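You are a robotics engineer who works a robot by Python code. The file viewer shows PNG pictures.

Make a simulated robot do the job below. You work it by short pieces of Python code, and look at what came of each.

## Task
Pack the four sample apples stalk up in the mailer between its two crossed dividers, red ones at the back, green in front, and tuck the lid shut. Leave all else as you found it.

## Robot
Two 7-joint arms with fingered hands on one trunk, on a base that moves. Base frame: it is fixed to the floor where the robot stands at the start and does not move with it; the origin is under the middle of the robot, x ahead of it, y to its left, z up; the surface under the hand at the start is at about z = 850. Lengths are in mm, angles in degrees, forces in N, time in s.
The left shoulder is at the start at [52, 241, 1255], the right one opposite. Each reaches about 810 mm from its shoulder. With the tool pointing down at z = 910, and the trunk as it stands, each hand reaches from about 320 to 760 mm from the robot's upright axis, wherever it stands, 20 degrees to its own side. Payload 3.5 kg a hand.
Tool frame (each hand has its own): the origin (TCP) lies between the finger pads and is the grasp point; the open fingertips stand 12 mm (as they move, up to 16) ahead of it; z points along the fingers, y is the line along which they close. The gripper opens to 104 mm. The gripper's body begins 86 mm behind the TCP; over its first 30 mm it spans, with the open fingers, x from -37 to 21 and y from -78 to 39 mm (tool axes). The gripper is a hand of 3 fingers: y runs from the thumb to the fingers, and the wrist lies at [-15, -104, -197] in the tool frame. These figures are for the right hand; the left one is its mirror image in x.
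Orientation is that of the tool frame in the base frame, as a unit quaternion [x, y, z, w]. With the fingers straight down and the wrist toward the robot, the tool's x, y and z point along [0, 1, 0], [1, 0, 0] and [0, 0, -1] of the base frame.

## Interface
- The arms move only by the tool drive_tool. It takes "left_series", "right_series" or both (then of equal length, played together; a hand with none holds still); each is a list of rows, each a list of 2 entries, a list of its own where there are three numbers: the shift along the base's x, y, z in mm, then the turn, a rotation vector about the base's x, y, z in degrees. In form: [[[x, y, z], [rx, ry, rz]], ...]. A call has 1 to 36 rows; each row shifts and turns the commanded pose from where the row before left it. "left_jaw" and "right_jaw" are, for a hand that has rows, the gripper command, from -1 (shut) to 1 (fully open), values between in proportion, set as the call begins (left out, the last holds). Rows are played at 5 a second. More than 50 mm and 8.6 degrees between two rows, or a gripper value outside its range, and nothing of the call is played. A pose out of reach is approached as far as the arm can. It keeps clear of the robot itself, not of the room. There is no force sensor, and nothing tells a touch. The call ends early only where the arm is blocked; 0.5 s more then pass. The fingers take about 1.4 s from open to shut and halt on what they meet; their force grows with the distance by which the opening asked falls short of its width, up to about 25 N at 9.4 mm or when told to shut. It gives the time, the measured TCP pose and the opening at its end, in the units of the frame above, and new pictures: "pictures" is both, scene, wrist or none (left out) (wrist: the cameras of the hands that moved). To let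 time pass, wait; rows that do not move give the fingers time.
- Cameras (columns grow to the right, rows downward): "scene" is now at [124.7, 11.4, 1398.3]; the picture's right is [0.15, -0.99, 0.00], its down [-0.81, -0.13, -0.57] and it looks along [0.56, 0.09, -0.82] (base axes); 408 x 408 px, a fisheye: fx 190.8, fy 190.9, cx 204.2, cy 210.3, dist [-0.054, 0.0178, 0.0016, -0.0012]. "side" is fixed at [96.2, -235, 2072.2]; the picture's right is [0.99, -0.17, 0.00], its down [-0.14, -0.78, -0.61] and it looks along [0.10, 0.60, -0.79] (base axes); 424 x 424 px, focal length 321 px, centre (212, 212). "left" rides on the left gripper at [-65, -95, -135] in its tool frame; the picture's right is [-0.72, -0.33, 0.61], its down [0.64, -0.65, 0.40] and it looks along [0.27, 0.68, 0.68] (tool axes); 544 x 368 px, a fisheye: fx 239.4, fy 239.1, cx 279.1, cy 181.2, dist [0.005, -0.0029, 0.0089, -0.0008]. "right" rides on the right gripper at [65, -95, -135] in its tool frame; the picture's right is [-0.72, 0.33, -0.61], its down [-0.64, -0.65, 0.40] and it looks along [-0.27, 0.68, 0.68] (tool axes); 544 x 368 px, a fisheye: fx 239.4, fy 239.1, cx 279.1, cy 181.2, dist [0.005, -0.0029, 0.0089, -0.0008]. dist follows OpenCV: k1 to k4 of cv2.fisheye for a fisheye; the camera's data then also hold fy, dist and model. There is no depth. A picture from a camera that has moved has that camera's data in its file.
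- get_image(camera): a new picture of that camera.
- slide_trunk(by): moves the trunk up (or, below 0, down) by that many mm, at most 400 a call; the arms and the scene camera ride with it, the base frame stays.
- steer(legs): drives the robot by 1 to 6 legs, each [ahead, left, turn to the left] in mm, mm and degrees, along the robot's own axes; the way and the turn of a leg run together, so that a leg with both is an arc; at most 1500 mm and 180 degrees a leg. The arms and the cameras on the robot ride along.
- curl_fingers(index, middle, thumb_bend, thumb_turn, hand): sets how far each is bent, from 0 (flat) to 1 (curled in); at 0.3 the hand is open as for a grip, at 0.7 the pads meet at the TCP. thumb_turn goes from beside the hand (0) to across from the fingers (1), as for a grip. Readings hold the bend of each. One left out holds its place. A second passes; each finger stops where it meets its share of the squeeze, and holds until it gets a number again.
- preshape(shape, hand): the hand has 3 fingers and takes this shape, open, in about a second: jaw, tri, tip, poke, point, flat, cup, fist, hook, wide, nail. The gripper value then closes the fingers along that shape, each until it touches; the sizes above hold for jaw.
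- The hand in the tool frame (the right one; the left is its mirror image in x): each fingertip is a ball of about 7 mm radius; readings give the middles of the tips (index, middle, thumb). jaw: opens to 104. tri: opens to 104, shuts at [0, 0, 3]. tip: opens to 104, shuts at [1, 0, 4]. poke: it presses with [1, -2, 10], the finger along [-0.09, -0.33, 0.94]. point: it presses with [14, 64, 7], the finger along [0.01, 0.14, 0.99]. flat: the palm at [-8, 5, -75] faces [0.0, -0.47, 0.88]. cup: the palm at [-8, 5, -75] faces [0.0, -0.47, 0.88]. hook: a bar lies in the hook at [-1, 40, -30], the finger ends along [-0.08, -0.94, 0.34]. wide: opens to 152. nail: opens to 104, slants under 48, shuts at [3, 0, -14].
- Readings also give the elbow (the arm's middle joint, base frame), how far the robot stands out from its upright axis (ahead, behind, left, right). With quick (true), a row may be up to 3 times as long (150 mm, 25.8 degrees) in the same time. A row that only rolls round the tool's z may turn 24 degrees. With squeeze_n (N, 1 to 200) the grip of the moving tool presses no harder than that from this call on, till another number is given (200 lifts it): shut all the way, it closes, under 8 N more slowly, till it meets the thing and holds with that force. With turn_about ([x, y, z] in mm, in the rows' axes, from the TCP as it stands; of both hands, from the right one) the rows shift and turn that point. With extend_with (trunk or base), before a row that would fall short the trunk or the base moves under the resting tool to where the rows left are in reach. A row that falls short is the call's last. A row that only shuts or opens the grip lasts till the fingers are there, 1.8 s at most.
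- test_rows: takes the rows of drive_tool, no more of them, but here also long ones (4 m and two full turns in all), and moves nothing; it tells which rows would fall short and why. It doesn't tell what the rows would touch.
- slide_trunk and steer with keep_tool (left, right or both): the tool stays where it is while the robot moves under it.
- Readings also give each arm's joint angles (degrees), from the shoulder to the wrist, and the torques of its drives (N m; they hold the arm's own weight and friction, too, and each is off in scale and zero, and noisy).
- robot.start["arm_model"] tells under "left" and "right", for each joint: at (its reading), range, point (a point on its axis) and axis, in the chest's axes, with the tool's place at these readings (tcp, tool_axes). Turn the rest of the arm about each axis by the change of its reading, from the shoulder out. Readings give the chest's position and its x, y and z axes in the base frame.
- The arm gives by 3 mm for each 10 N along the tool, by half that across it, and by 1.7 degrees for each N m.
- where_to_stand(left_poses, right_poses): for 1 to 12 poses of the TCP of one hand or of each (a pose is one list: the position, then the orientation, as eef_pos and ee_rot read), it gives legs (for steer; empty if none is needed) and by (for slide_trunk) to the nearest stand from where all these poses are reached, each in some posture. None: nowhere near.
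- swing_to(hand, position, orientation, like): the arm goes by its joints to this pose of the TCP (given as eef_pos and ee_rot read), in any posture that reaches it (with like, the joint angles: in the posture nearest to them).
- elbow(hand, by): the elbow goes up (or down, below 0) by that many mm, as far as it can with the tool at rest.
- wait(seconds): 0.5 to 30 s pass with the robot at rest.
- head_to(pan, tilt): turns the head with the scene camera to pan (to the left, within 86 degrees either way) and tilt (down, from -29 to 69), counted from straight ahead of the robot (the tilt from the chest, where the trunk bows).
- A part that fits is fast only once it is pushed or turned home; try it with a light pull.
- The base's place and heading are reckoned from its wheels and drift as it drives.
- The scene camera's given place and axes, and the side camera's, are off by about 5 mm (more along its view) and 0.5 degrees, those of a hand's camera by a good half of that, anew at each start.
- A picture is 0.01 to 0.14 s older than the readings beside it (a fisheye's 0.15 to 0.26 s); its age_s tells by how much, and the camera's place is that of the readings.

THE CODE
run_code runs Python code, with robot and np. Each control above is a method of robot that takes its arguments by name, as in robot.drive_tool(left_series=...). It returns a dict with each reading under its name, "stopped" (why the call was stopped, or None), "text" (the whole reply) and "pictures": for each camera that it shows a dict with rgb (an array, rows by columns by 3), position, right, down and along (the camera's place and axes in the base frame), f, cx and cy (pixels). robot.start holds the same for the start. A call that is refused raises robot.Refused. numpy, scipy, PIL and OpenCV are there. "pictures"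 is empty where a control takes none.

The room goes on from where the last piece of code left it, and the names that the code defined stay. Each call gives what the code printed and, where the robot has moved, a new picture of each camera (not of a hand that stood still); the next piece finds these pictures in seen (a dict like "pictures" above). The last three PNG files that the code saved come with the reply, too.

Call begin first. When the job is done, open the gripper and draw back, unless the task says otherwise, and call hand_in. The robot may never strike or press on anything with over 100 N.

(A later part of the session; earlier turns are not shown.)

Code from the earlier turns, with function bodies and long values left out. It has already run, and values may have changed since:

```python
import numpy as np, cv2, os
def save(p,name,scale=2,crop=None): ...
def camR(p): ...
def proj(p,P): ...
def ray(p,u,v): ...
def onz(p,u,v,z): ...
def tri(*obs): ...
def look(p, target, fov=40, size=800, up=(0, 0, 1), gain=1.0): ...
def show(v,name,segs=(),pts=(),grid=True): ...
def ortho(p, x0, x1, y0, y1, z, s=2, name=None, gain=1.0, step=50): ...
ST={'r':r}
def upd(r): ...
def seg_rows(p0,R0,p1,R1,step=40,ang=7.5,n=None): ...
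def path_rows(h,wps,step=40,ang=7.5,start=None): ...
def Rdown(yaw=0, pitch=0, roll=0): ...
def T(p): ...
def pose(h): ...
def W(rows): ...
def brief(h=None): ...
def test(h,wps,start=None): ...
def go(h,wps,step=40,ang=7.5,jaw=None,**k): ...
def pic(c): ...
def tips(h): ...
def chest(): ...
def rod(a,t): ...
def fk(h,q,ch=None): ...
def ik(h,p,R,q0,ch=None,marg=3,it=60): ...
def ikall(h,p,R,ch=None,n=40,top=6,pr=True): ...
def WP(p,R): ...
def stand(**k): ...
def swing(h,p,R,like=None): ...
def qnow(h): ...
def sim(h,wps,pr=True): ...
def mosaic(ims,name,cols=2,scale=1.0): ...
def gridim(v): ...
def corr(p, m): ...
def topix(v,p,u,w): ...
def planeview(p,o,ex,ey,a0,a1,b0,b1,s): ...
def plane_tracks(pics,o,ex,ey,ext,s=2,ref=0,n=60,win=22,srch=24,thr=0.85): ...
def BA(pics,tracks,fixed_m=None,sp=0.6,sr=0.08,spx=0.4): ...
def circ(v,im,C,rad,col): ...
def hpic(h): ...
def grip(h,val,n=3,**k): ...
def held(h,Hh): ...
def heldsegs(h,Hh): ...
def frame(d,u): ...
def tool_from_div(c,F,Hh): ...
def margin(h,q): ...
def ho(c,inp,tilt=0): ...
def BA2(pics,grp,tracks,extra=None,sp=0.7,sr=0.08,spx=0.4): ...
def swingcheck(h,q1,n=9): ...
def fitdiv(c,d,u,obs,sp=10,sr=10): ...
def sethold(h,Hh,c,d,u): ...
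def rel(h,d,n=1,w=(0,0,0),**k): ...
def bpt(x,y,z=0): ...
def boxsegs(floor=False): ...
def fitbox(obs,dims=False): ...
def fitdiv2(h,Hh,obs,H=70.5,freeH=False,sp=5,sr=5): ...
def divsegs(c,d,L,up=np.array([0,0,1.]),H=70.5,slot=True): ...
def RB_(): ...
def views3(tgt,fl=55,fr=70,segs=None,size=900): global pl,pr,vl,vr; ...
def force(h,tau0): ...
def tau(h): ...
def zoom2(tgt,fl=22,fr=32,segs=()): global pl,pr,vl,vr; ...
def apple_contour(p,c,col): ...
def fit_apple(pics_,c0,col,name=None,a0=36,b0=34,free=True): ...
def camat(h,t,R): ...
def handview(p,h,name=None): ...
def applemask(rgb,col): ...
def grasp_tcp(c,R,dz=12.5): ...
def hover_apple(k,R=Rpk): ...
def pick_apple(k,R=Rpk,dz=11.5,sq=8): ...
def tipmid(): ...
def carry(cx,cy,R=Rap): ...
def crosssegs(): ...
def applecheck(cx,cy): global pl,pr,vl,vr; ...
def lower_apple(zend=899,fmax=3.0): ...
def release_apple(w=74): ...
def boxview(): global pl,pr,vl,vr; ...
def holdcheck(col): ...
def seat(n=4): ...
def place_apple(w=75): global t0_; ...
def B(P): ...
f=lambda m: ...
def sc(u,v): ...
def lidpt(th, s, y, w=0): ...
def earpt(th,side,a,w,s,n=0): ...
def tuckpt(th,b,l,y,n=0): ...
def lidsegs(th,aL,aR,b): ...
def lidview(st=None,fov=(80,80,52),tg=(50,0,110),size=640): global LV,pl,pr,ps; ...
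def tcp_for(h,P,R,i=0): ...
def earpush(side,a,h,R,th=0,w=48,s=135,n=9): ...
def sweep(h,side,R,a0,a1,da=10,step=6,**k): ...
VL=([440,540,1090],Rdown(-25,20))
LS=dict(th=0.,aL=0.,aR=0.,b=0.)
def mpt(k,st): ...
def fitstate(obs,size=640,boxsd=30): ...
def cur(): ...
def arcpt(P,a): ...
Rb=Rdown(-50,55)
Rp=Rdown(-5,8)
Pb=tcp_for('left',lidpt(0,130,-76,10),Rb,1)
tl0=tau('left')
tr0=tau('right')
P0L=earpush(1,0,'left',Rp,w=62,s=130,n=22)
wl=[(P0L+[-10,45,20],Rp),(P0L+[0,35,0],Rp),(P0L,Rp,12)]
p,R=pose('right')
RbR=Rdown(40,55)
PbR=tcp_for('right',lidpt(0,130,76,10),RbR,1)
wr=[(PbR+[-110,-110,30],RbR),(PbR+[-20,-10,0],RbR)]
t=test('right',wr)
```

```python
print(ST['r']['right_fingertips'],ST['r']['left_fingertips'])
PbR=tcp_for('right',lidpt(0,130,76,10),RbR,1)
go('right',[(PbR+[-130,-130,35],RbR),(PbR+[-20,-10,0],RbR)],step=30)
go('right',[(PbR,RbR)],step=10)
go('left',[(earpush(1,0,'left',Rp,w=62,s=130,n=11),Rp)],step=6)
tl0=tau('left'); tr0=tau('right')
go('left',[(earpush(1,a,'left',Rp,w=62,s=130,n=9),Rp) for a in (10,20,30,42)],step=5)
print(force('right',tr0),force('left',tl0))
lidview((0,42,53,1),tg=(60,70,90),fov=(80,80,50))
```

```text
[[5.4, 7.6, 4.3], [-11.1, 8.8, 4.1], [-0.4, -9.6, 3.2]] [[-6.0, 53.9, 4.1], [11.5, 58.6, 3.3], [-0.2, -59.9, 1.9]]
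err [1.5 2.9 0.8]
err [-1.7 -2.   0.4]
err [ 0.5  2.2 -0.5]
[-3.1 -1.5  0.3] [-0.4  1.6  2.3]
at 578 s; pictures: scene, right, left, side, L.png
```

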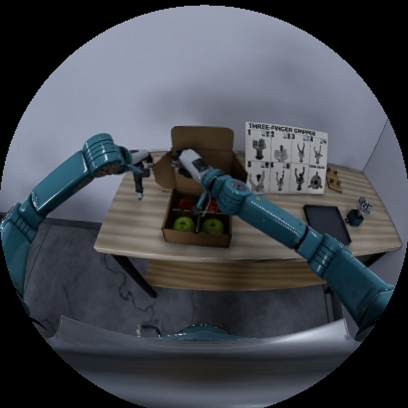

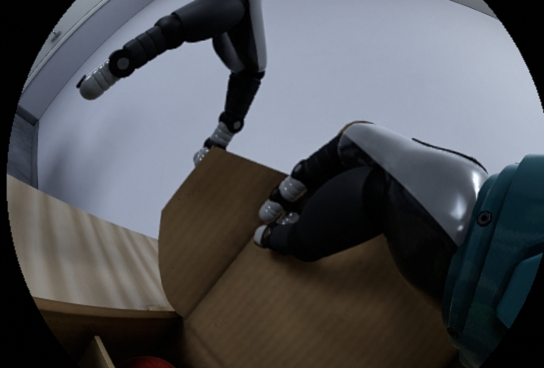

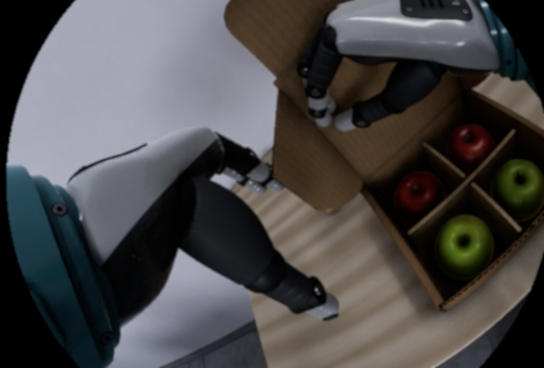

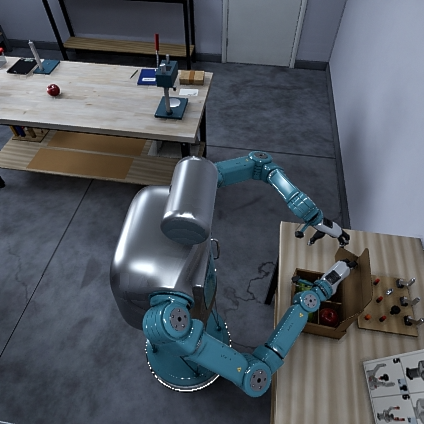

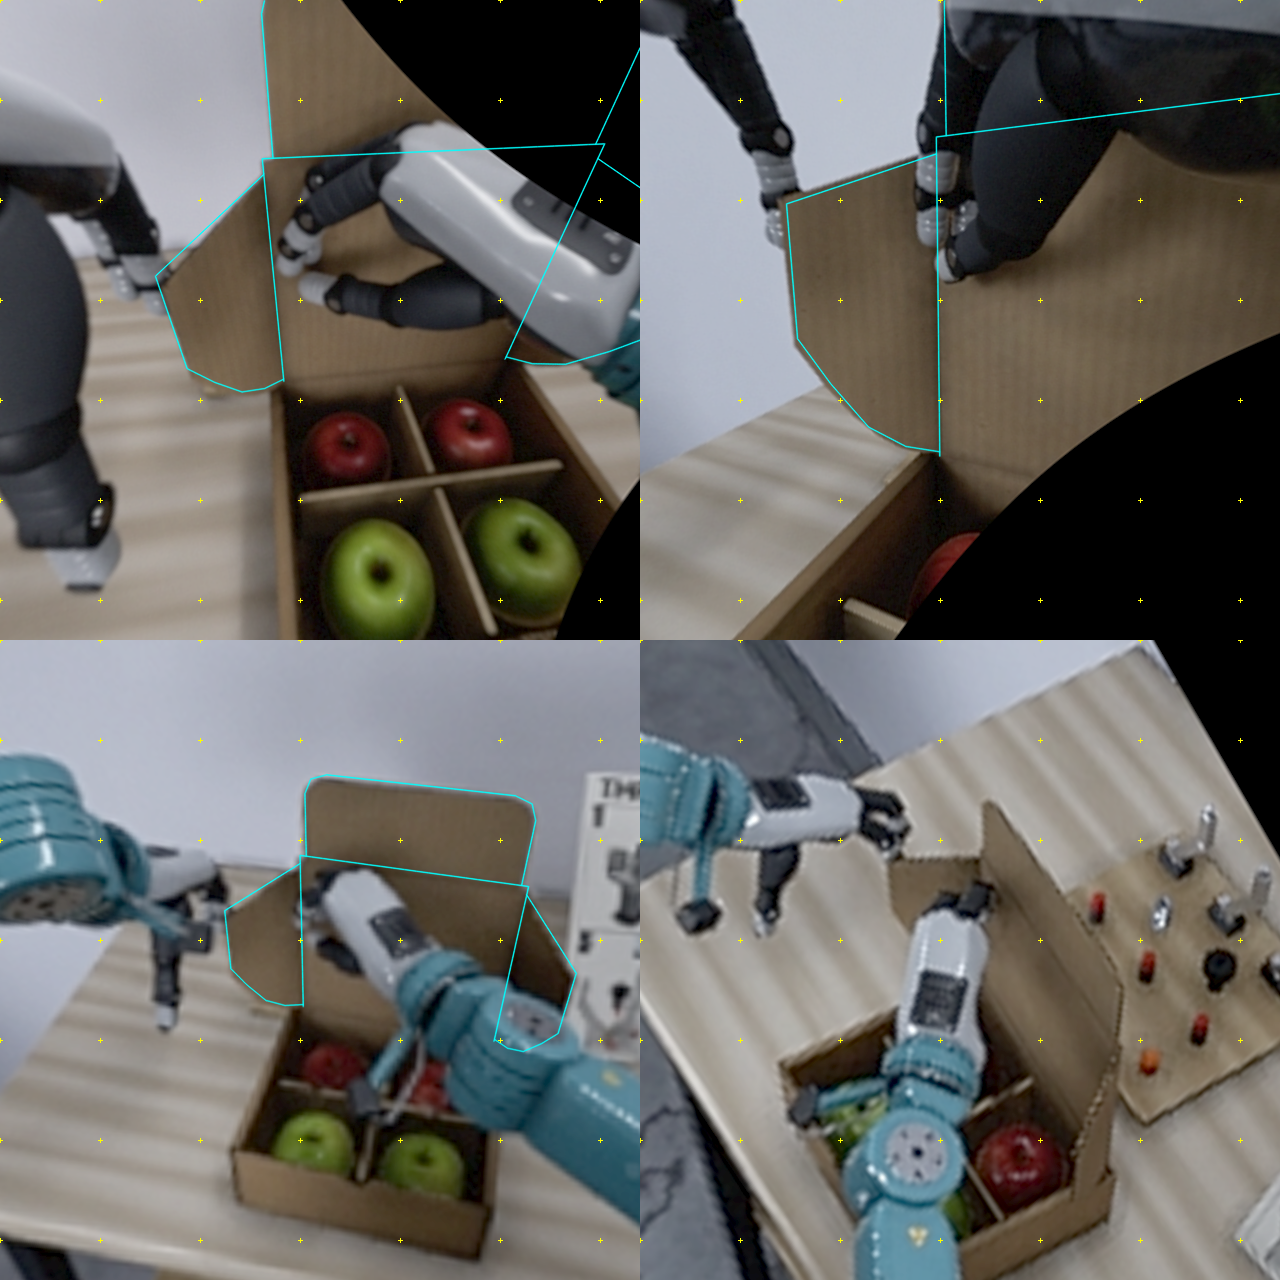

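```python
go('left',[(earpush(1,a,'left',Rp,w=59,s=129,n=9),Rp) for a in (54,65,77,87)],step=5)
print(force('right',tr0),force('left',tl0))
lidview((0,87,53,1),tg=(60,70,90),fov=(80,80,50))
```

```text
err [-0.9  0.1  2.3]
[ 2.1  2.2 -0.8] [0.6 2.6 1.8]
at 581 s; pictures: scene, left, side, L.png
```

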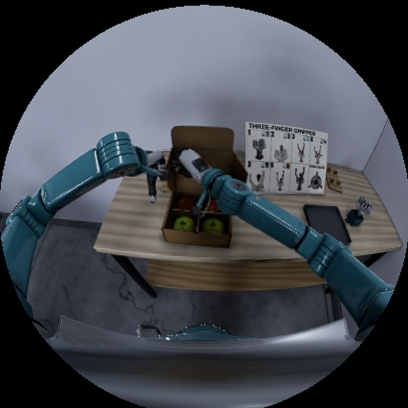

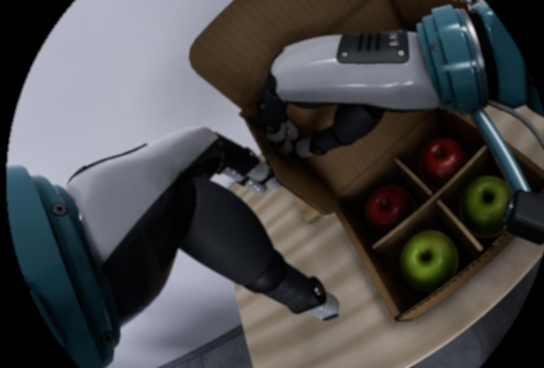

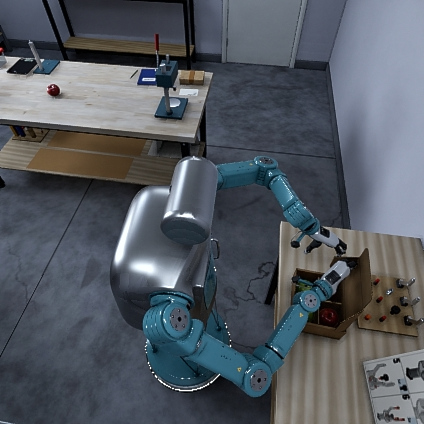

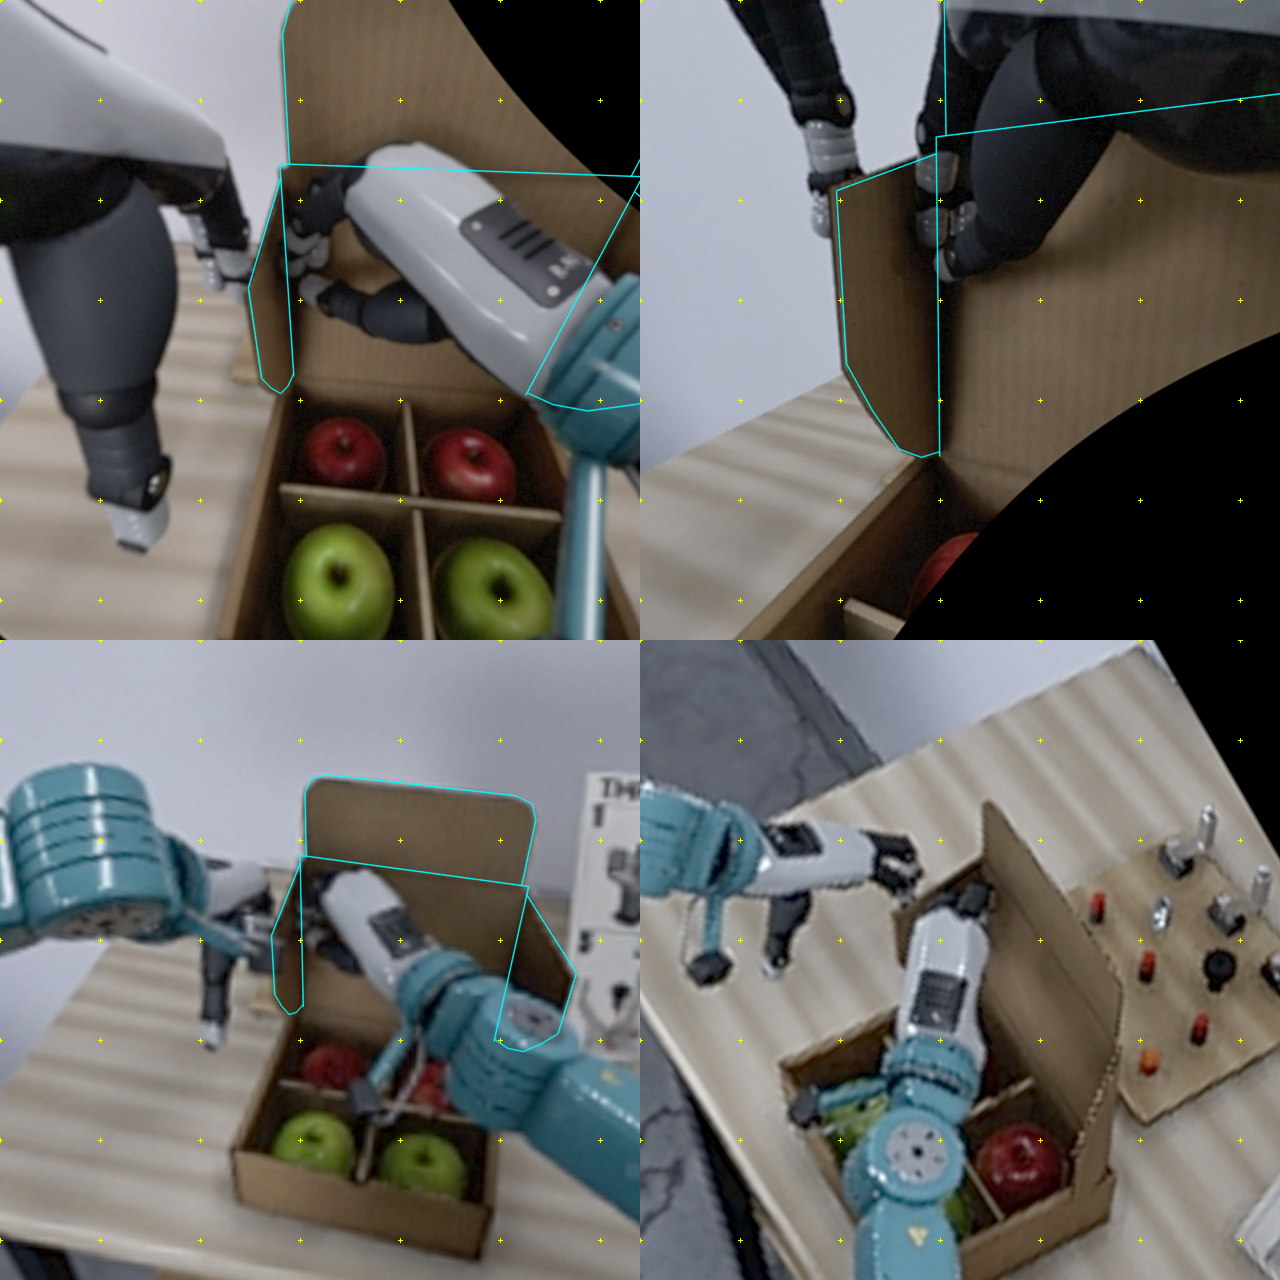

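```python
go('left',[(earpush(1,a,'left',Rp,w=59,s=129,n=9),Rp) for a in (75,60,45)]+[(earpush(1,40,'left',Rp,w=70,s=135,n=15),Rp)],step=7)
go('right',[(PbR+[-25,-12,0],RbR)],step=10)
Rt=Rdown(-8,22); Rb2=Rdown(15,75)
def tuckpush(b,h,R,th=0,l=61,y=35,n=9,i=0): return tcp_for(h,tuckpt(th,b,l,y,n),R,i)
Pb2=tcp_for('right',lidpt(0,130,-15,10),Rb2,1)
for i in range(3): print(i,Rb2.apply(ST['r']['right_fingertips'][i]))
wr=[(Pb2+[-25,-5,0],Rb2),(Pb2,Rb2)]; t=test('right',wr); sim('right',wr)
T0=tuckpush(0,'left',Rt,n=22); print(T0)
wl=[(T0+[0,125,5],Rt),(T0,Rt)]+[(tuckpush(b,'left',Rt),Rt) for b in (0,45,90)]
t=test('left',wl); sim('left',wl)
print(brief())
lidview((0,52,53,1),tg=(60,70,90),fov=(80,80,50))
```

```text
err [ 1.4 -2.1 -0.7]
0 [4.7 7.7 7.3]
1 [ 7.7 -9.3  8. ]
2 [  0.6  -0.  -10.3]
every row is in reach
right fingertips at the last pose, as now bent (base frame): [[634.0, 142.0, 1063.0], [634.0, 125.0, 1063.0], [628.0, 136.0, 1044.0]]
  q [20, 4, -37, 93, -104, -24, 109] e 0.2 elb [110.   67.  972.6] wrist [ 331.5  235.  1005.9]
  q [25, 3, -38, 87, -105, -25, 113] e 0.1 elb [134.1  71.7 982. ] wrist [ 356.4  240.  1006.1]
[ 553.6  362.  1151.5]
every row is in reach
left fingertips at the last pose, as now bent (base frame): [[605.0, 191.0, 1119.0], [613.0, 206.0, 1118.0], [508.0, 243.0, 1075.0]]
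  q [79, 45, -61, 110, 38, -73, 53] e 0.2 elb [ 238.   744.  1207.4] wrist [ 386.4  525.7 1300.3]
  q [82, 24, -67, 103, 29, -82, 61] e 0.0 elb [ 292.5  648.4 1205.1] wrist [ 386.6  400.7 1295.3]
  q [82, 25, -67, 107, 29, -84, 63] e 0.0 elb [ 290.5  653.  1203.7] wrist [ 373.6  402.  1295.3]
  q [79, 28, -68, 118, 27, -90, 67] e 0.0 elb [ 282.6  667.3 1193.4] wrist [ 328.1  406.4 1283.8]
  q [74, 30, -71, 124, 21, -91, 71] e 0.1 elb [ 271.3  676.7 1169.7] wrist [ 303.9  408.7 1243.3]
left [ 514.3  484.3 1066.4] y [0.987, -0.087, 0.138] z [0.137, -0.019, -0.99] w 100.6 q [73.6, 43.7, -65.0, 110.9, 41.7, -78.6, 56.3] elb [ 234.3  739.2 1184.5]
right [ 541.   383.4 1060. ] y [0.438, 0.368, 0.82] z [0.625, 0.53, -0.572] w 2.3 q [50.6, 18.8, -63.6, 93.8, -24.3, -22.4, 70.9] elb [ 232.6   -7.3 1061.3]
t 584.3 base [-39.7 306.3] 0.0 chest [  -8.4  309.5 1261. ]
None
at 584 s; pictures: scene, right, left, side, L.png
```

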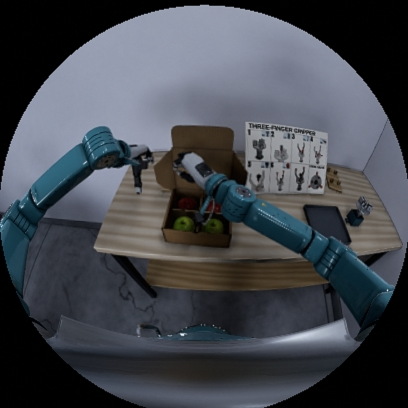

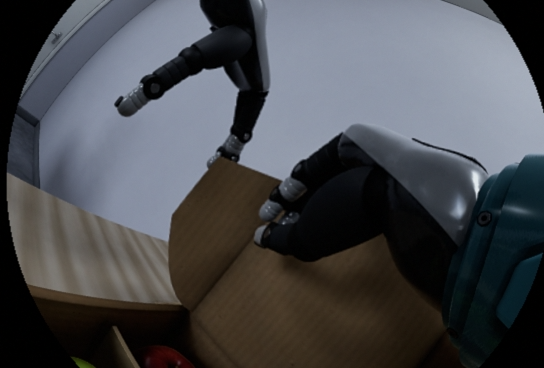

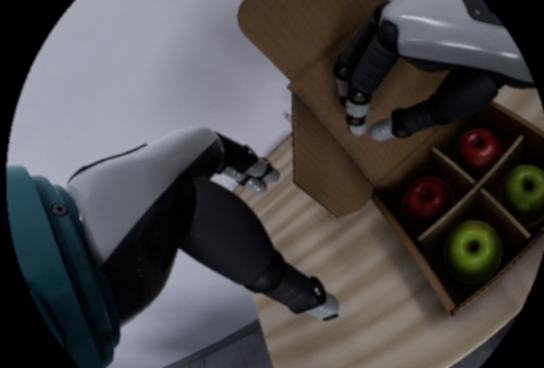

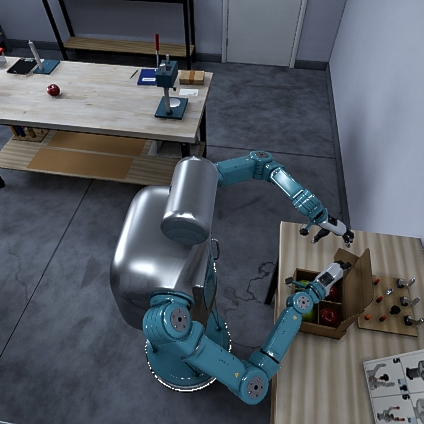

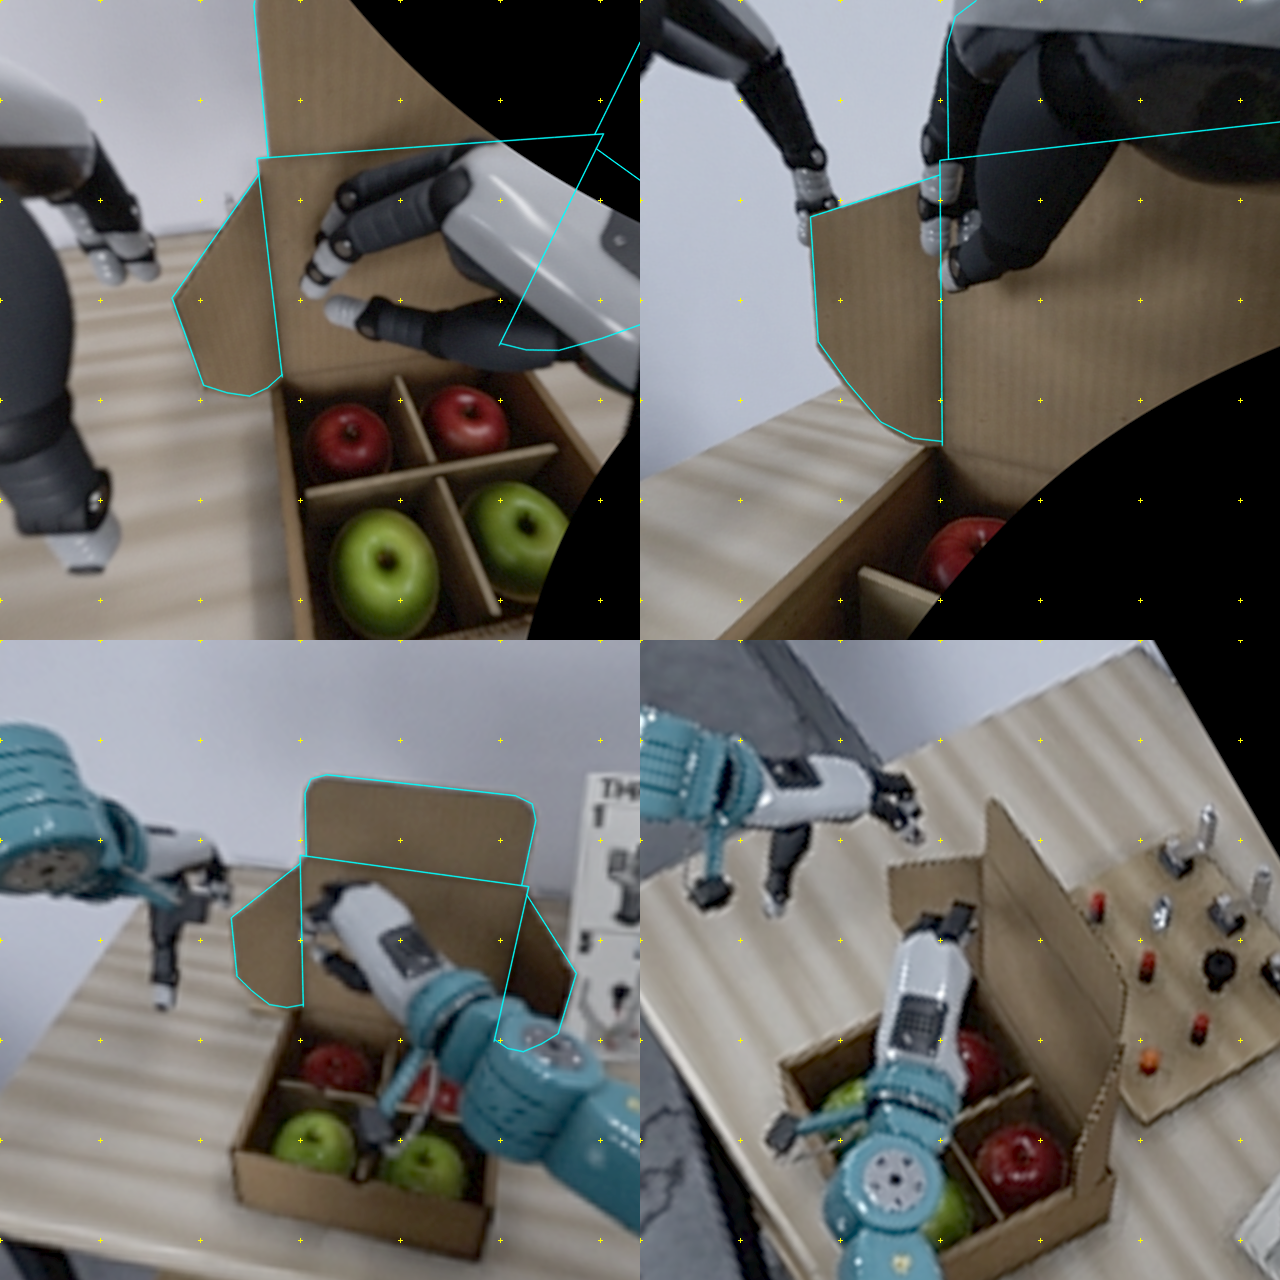

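```python
LS.update(aL=52,aR=53)
Rb2=Rdown(25,70)
Pb2=tcp_for('right',lidpt(0,127,-10,10),Rb2,1)
sim('right',[(Pb2+[-25,-5,0],Rb2),(Pb2,Rb2)])
go('right',[(Pb2+[-25,-5,0],Rb2)],step=20,ang=5)
p,R=pose('left')
go('left',[(p+[0,15,60],R),(T0+[0,125,5],Rt),(T0,Rt,20)],step=25)
go('right',[(Pb2,Rb2)],step=10)
print(brief())
lidview(cur(),tg=(70,10,170),fov=(80,80,50))
```

```text
q [16, 0, -25, 97, -76, -1, 80] e 0.2 elb [ 94.8  82.7 968.1] wrist [ 342.1  201.9 1022.9]
  q [18, -7, -19, 91, -77, 5, 77] e 0.2 elb [107.5 113.5 975.2] wrist [ 367.   206.9 1022.9]
err [-0.4  1.1 -1.9]
err [-2.1  1.2  0.1]
left [ 551.5  363.6 1151.3] y [0.919, -0.126, 0.372] z [0.37, -0.044, -0.928] w 100.6 q [81.6, 24.0, -66.5, 103.6, 28.5, -82.9, 61.1] elb [ 291.1  646.4 1203.5]
right [ 561.1  314.4 1055.1] y [0.302, 0.142, 0.943] z [0.856, 0.395, -0.334] w 2.3 q [25.3, 6.3, -35.1, 90.5, -94.7, -11.6, 108.6] elb [138.3  50.6 983.6]
t 590.1 base [-39.7 306.3] 0.0 chest [  -8.6  309.6 1261.5]
None
at 590 s; pictures: scene, right, left, side, L.png
```

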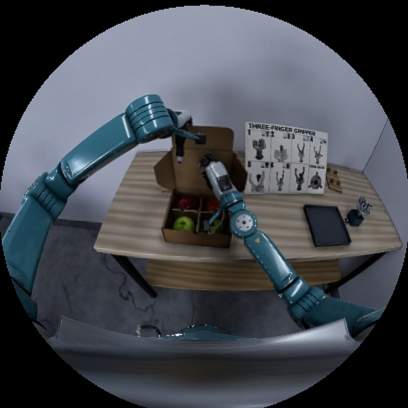

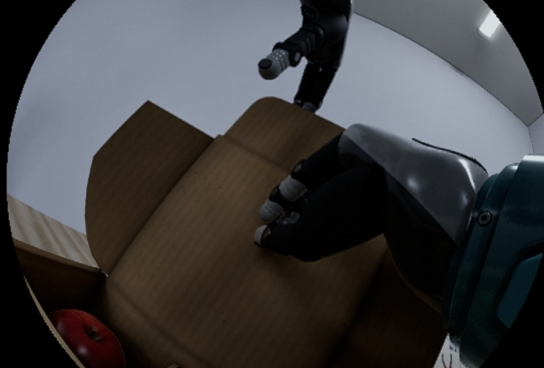

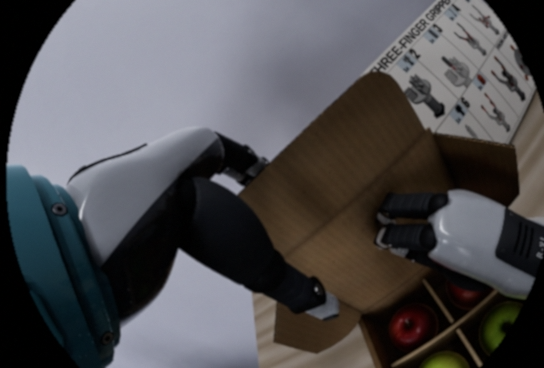

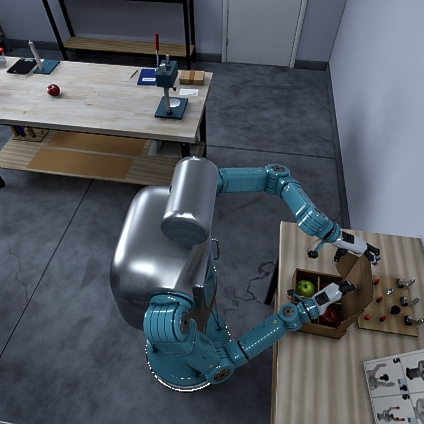

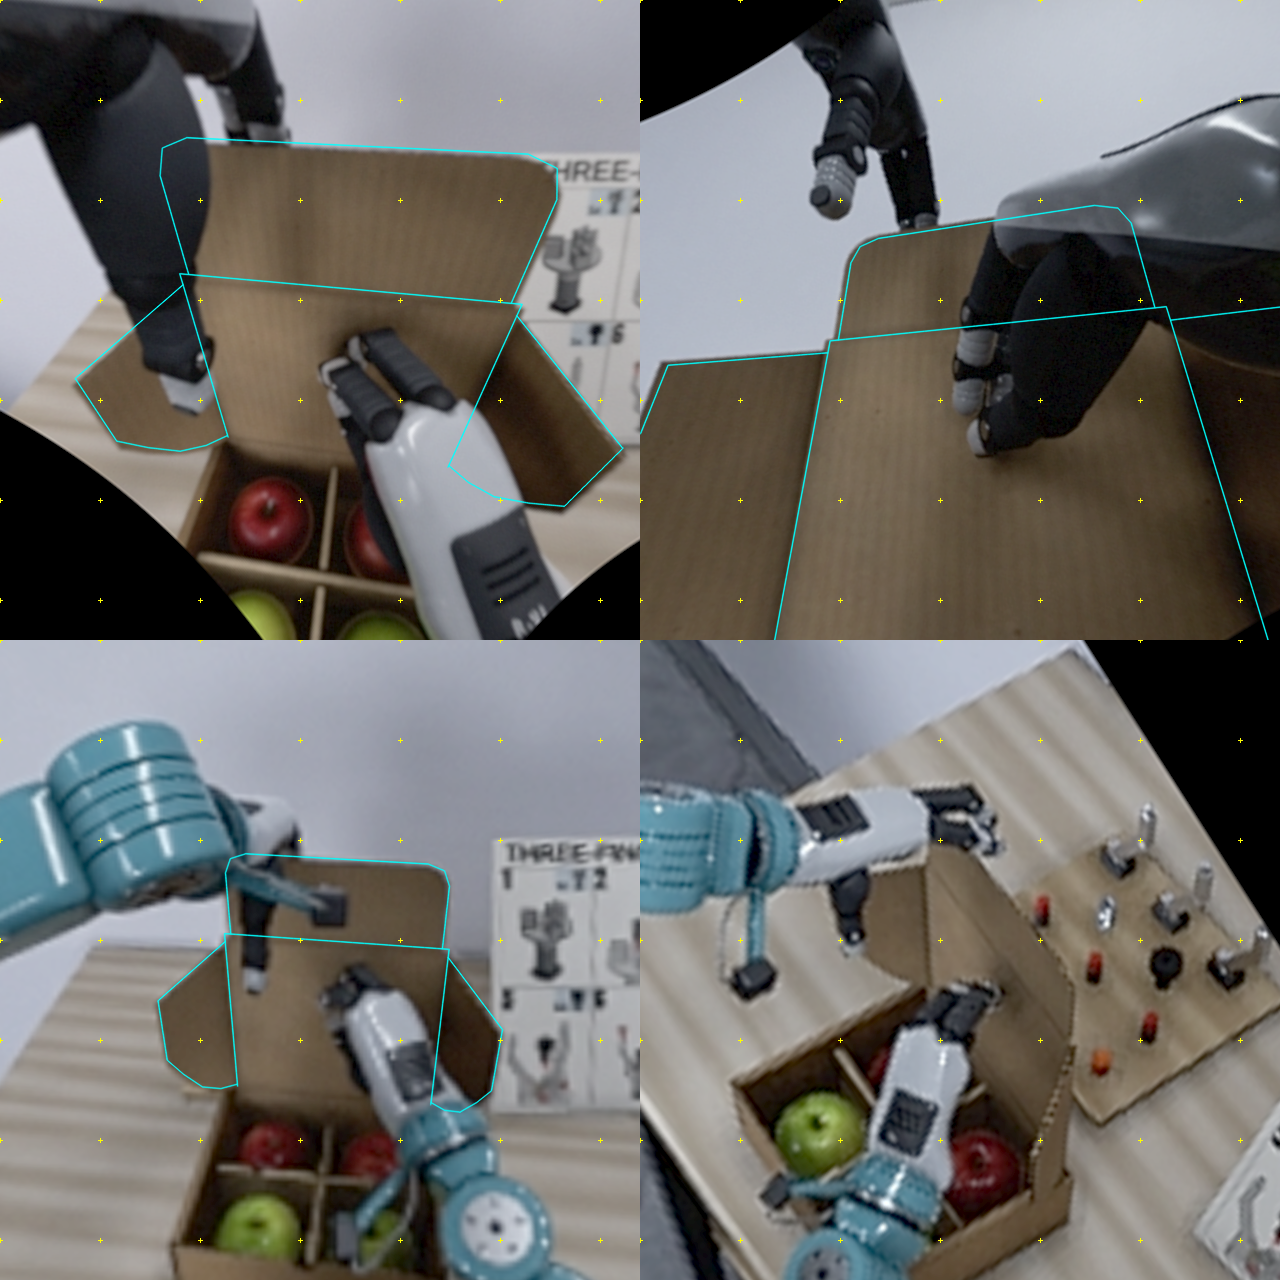

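```python
go('left',[(tuckpush(0,'left',Rt,n=12),Rt)],step=6)
tl0=tau('left'); tr0=tau('right')
go('left',[(tuckpush(b,'left',Rt),Rt) for b in (10,22,35)],step=5)
print(force('right',tr0),force('left',tl0))
lidview((0,52,53,35),tg=(70,10,130),fov=(90,90,50))
```

```text
err [ 2.8 -1.4  0.5]
[-7.2  0.1 -0.7] [ 1.7 -1.2  2.5]
at 593 s; pictures: scene, left, side, L.png
```

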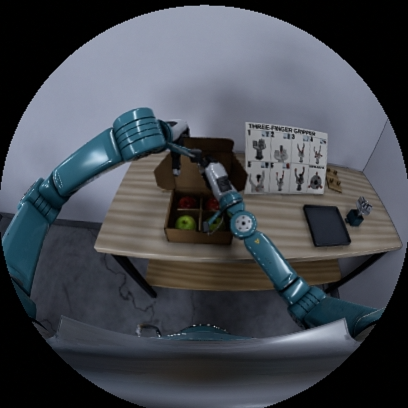

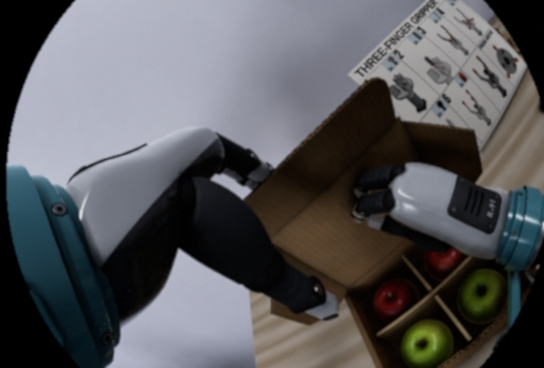

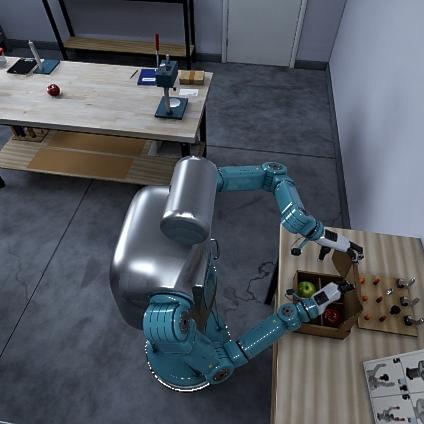

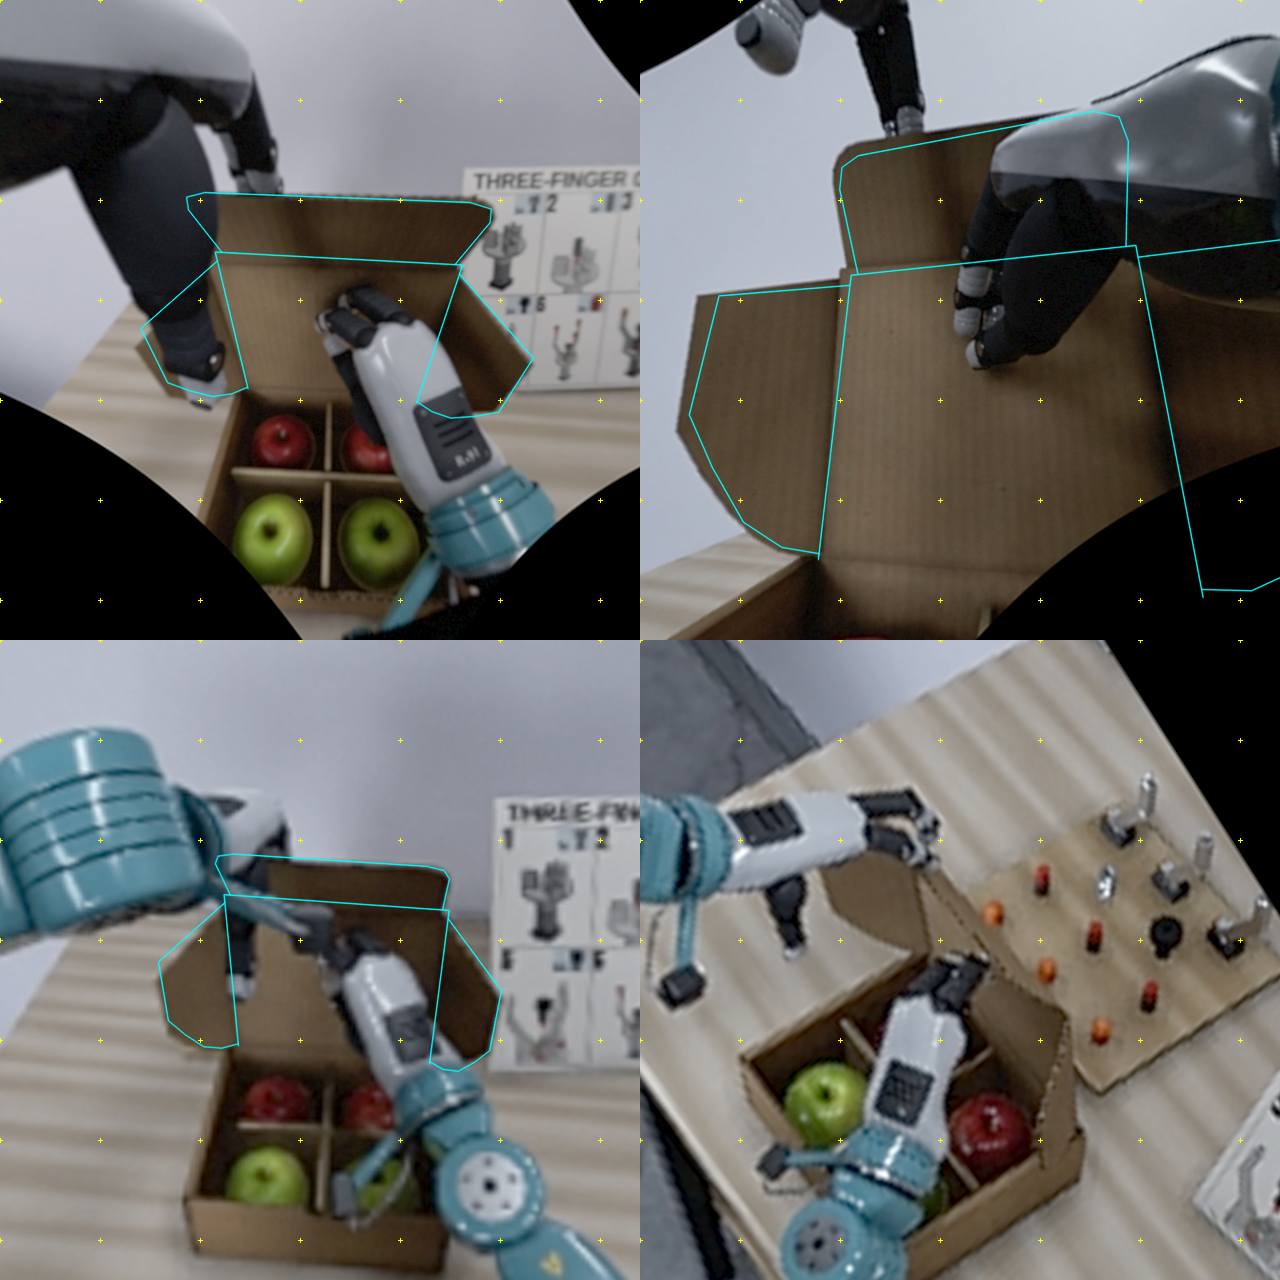

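```python
LS.update(b=35)
fitstate({'Lc':[(698,296),(134,345),(153,972)],'Lc2':[(677,430)],'TL':[(841,269)],'X':[(326,476),(327,1129)],'FLt':[(184,1196)],'FLb':[(193,1251)],'FRb':[(444,1272)],'Rc':[(503,985)],'kR':[(487,203)],'TR':[(459,263)]})
print(tips('left'),[B(t) for t in tips('left')],[B(t) for t in tips('right')])
lidview(cur(),tg=(70,10,130),fov=(90,90,50))
```

```text
state [500.  320.2  -1.9   4.1  50.   49.9  27.8] rms 1.72 max 3.8 Lc2
[[ 553.3  353.  1159.5]
 [ 563.   369.5 1164. ]
 [ 452.   373.5 1120.9]] [array([ 52.2,  34.6, 226.8]), array([ 61.3,  51.4, 231.3]), array([-49.7,  51.7, 188.2])] [array([ 61.2,   6.8, 127.4]), array([ 68.4,  -9.6, 125.5]), array([ 57.6,  -2.3, 110.4])]
at 593 s; pictures: L.png
```

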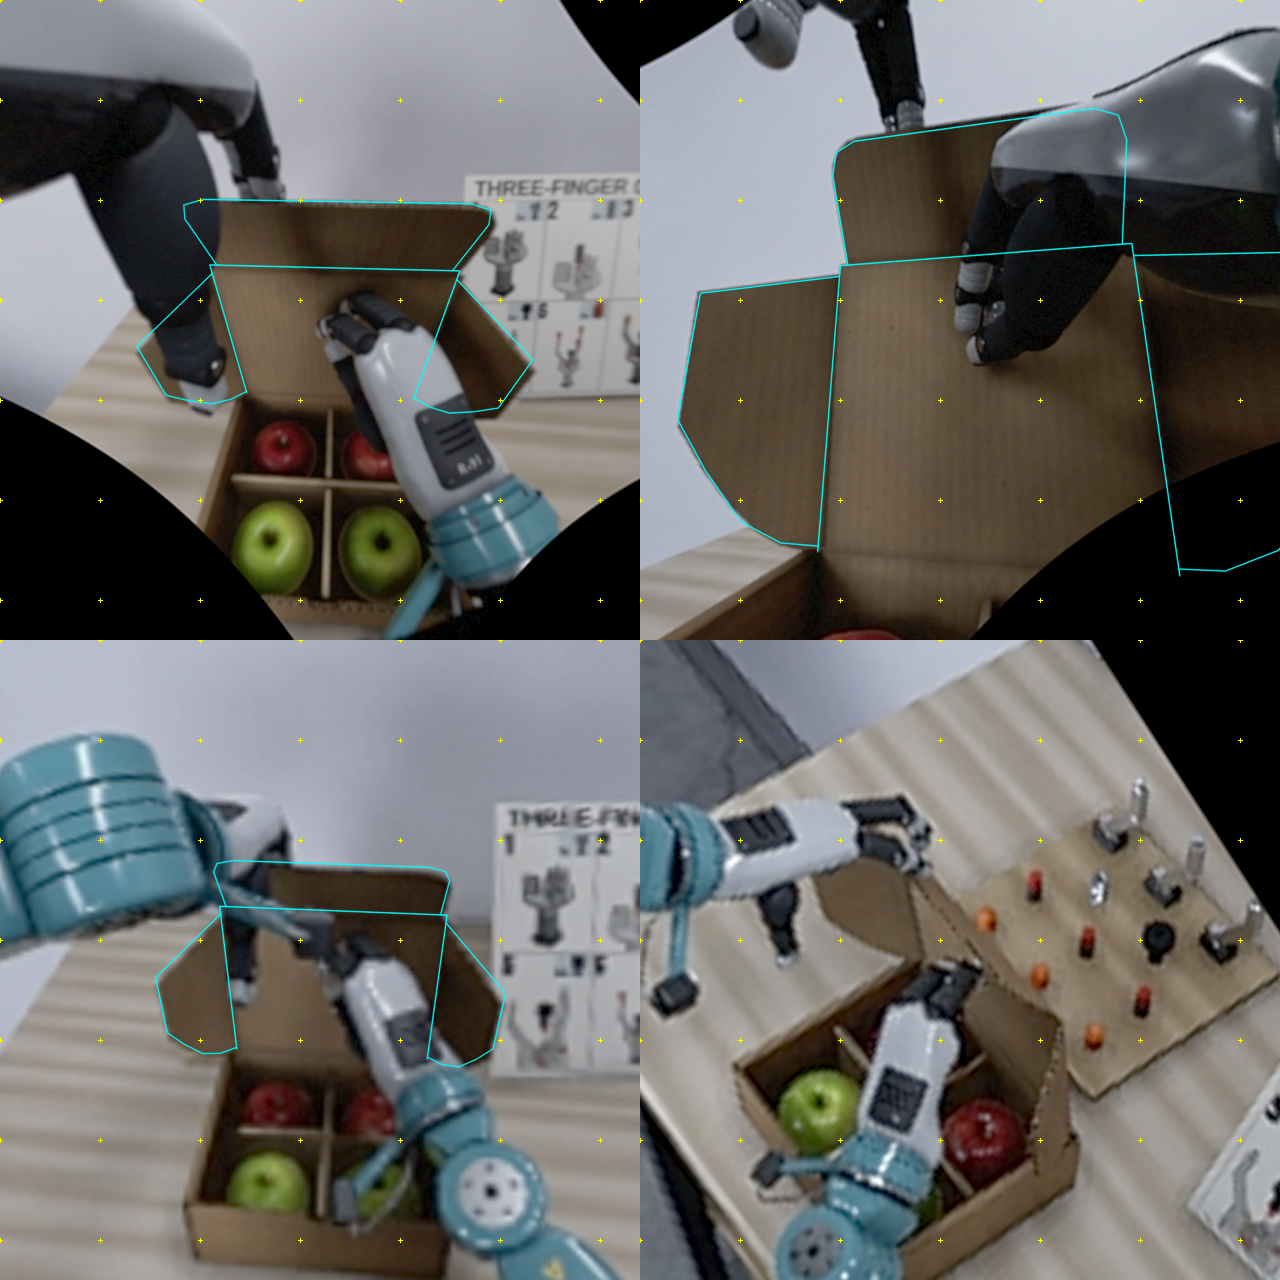

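```python
go('left',[(tuckpush(15,'left',Rt,th=1,l=60,n=9),Rt),(tuckpush(0,'left',Rt,l=62,n=16),Rt),(tuckpush(0,'left',Rt,l=67,y=-5,n=16),Rt)],step=8)
Pb2=tcp_for('right',lidpt(0,148,-8,12),Rb2,1)
go('right',[(Pb2,Rb2)],step=8)
lidview((0,51,51,2),tg=(70,0,150),fov=(90,90,50))
print([B(t) for t in tips('left')],[B(t) for t in tips('right')])
```

```text
err [-1.4  1.7 -0.5]
[array([111.8,  -2.8, 248.5]), array([113.7,  14.1, 248.4]), array([  3. ,  14.4, 204.5])] [array([ 69.8,   7.1, 148.6]), array([ 78. ,  -8.7, 148.3]), array([ 65.9,  -1.9, 131.6])]
at 598 s; pictures: scene, right, left, side, L.png
```

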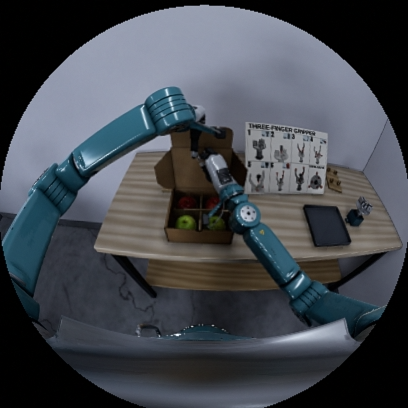

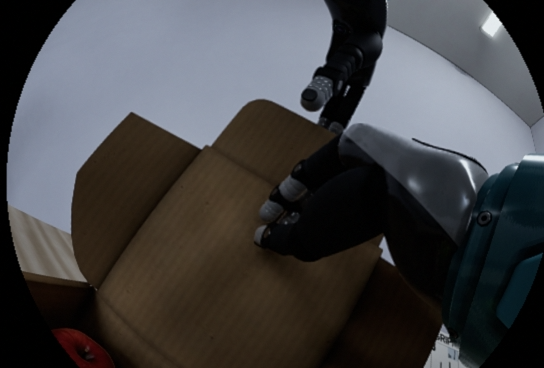

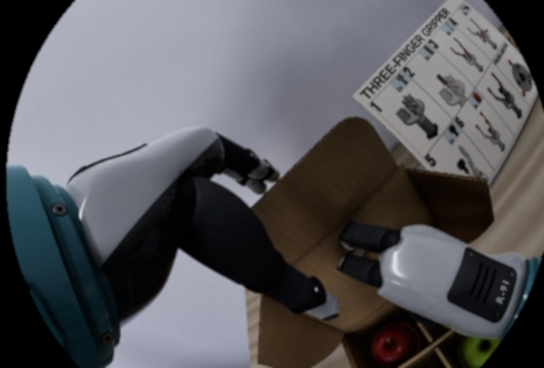

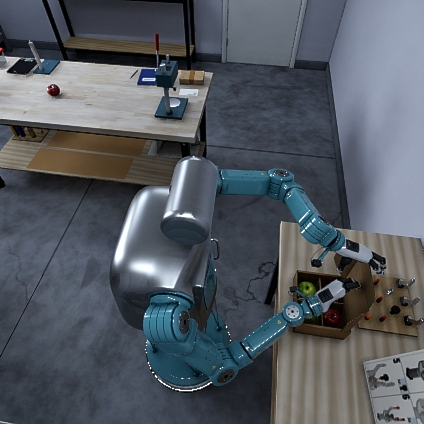

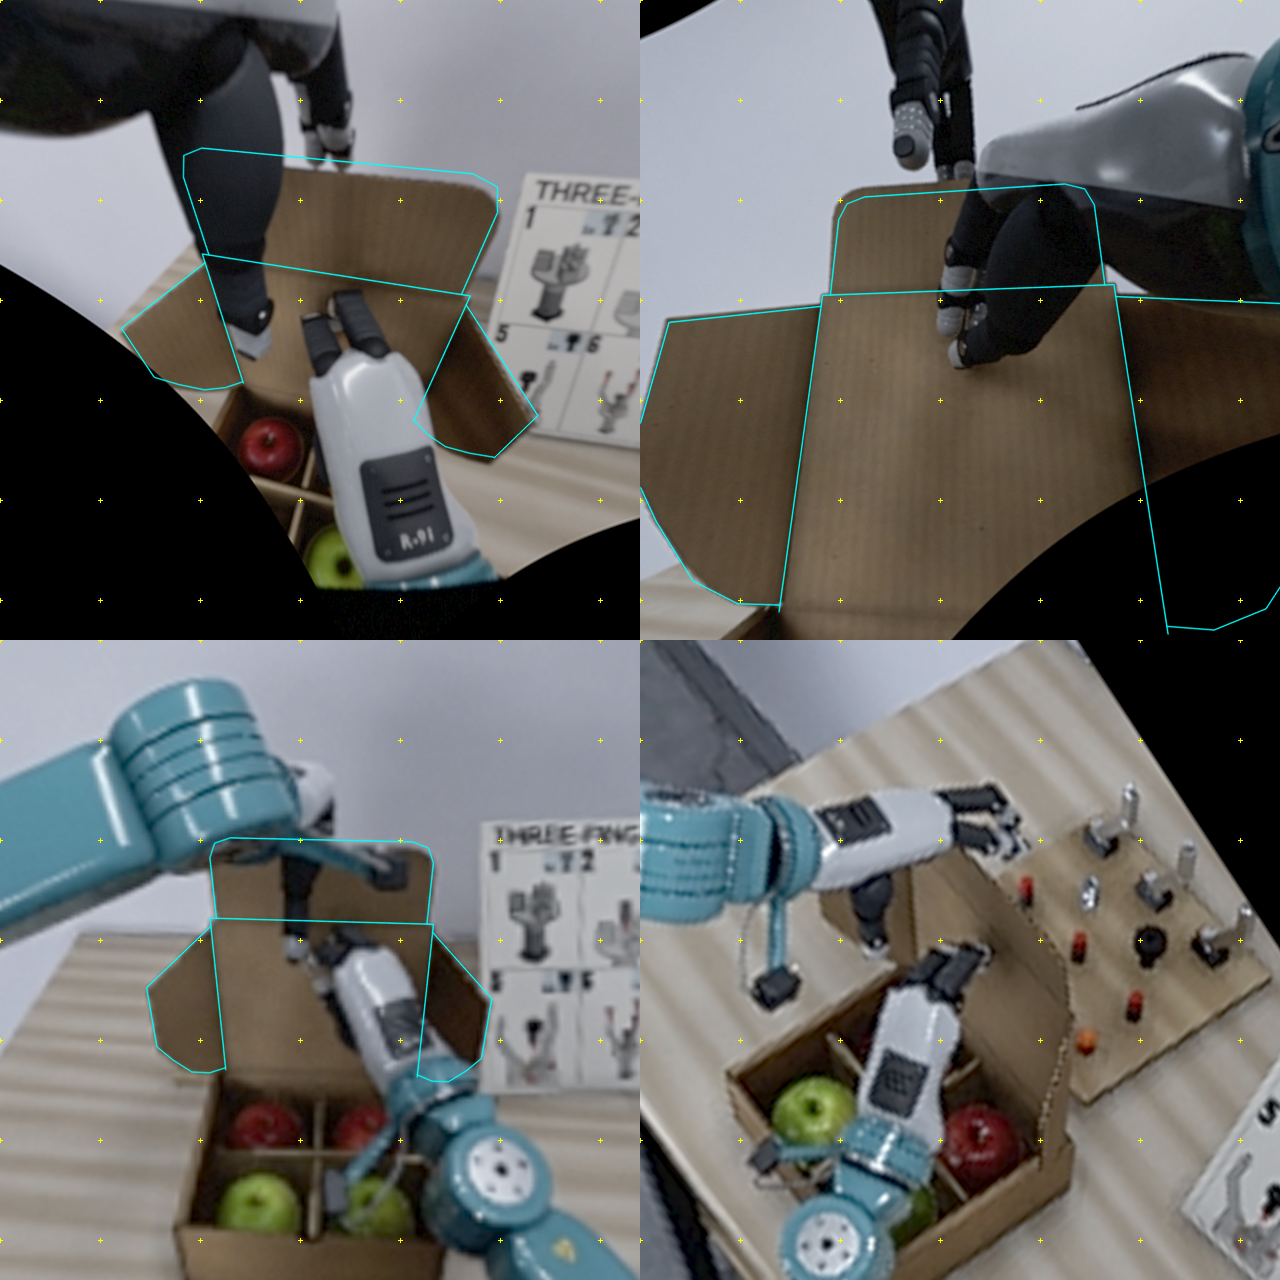

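```python
print(ST['r']['left_fingertips'])
ftL=np.array(ST['r']['left_fingertips'],float); offL=(ftL[0]+ftL[1])/2
Rt=Rdown(-2,22)
def tk(b,l,th=0.5,y=0,n=8.5,R=None): 
    R=Rt if R is None else R
    return (tuckpt(th,b,l,y,n)-R.apply(offL),R)
go('right',[(tcp_for('right',lidpt(0,148,-8,9.5),Rb2,1),Rb2)],step=8)
go('left',[tk(5,66,n=14)],step=8)
tl0=tau('left'); tr0=tau('right')
go('left',[tk(b,66-b*0.16) for b in (10,20,30,42,54)],step=5)
print(force('right',tr0),force('left',tl0))
print([B(t) for t in tips('left')],[B(t) for t in tips('right')])
lidview((0.5,51,51,54),tg=(70,0,130),fov=(90,90,50))
```

```text
[[-5.5, 58.6, 3.2], [11.5, 58.6, 3.3], [-0.2, -59.9, 1.9]]
err [ 0.6 -1.4  2.2]
[-2.1  0.  -1.7] [ 2.8 -0.5  5.6]
[array([ 46.6,  -9.6, 221. ]), array([ 48.4,   7.8, 219.7]), array([-61.6,  -3.4, 176.3])] [array([ 72.1,   6.8, 148.8]), array([ 78.8,  -9.4, 148.4]), array([ 68.4,  -2.3, 131.8])]
at 603 s; pictures: scene, left, side, L.png
```

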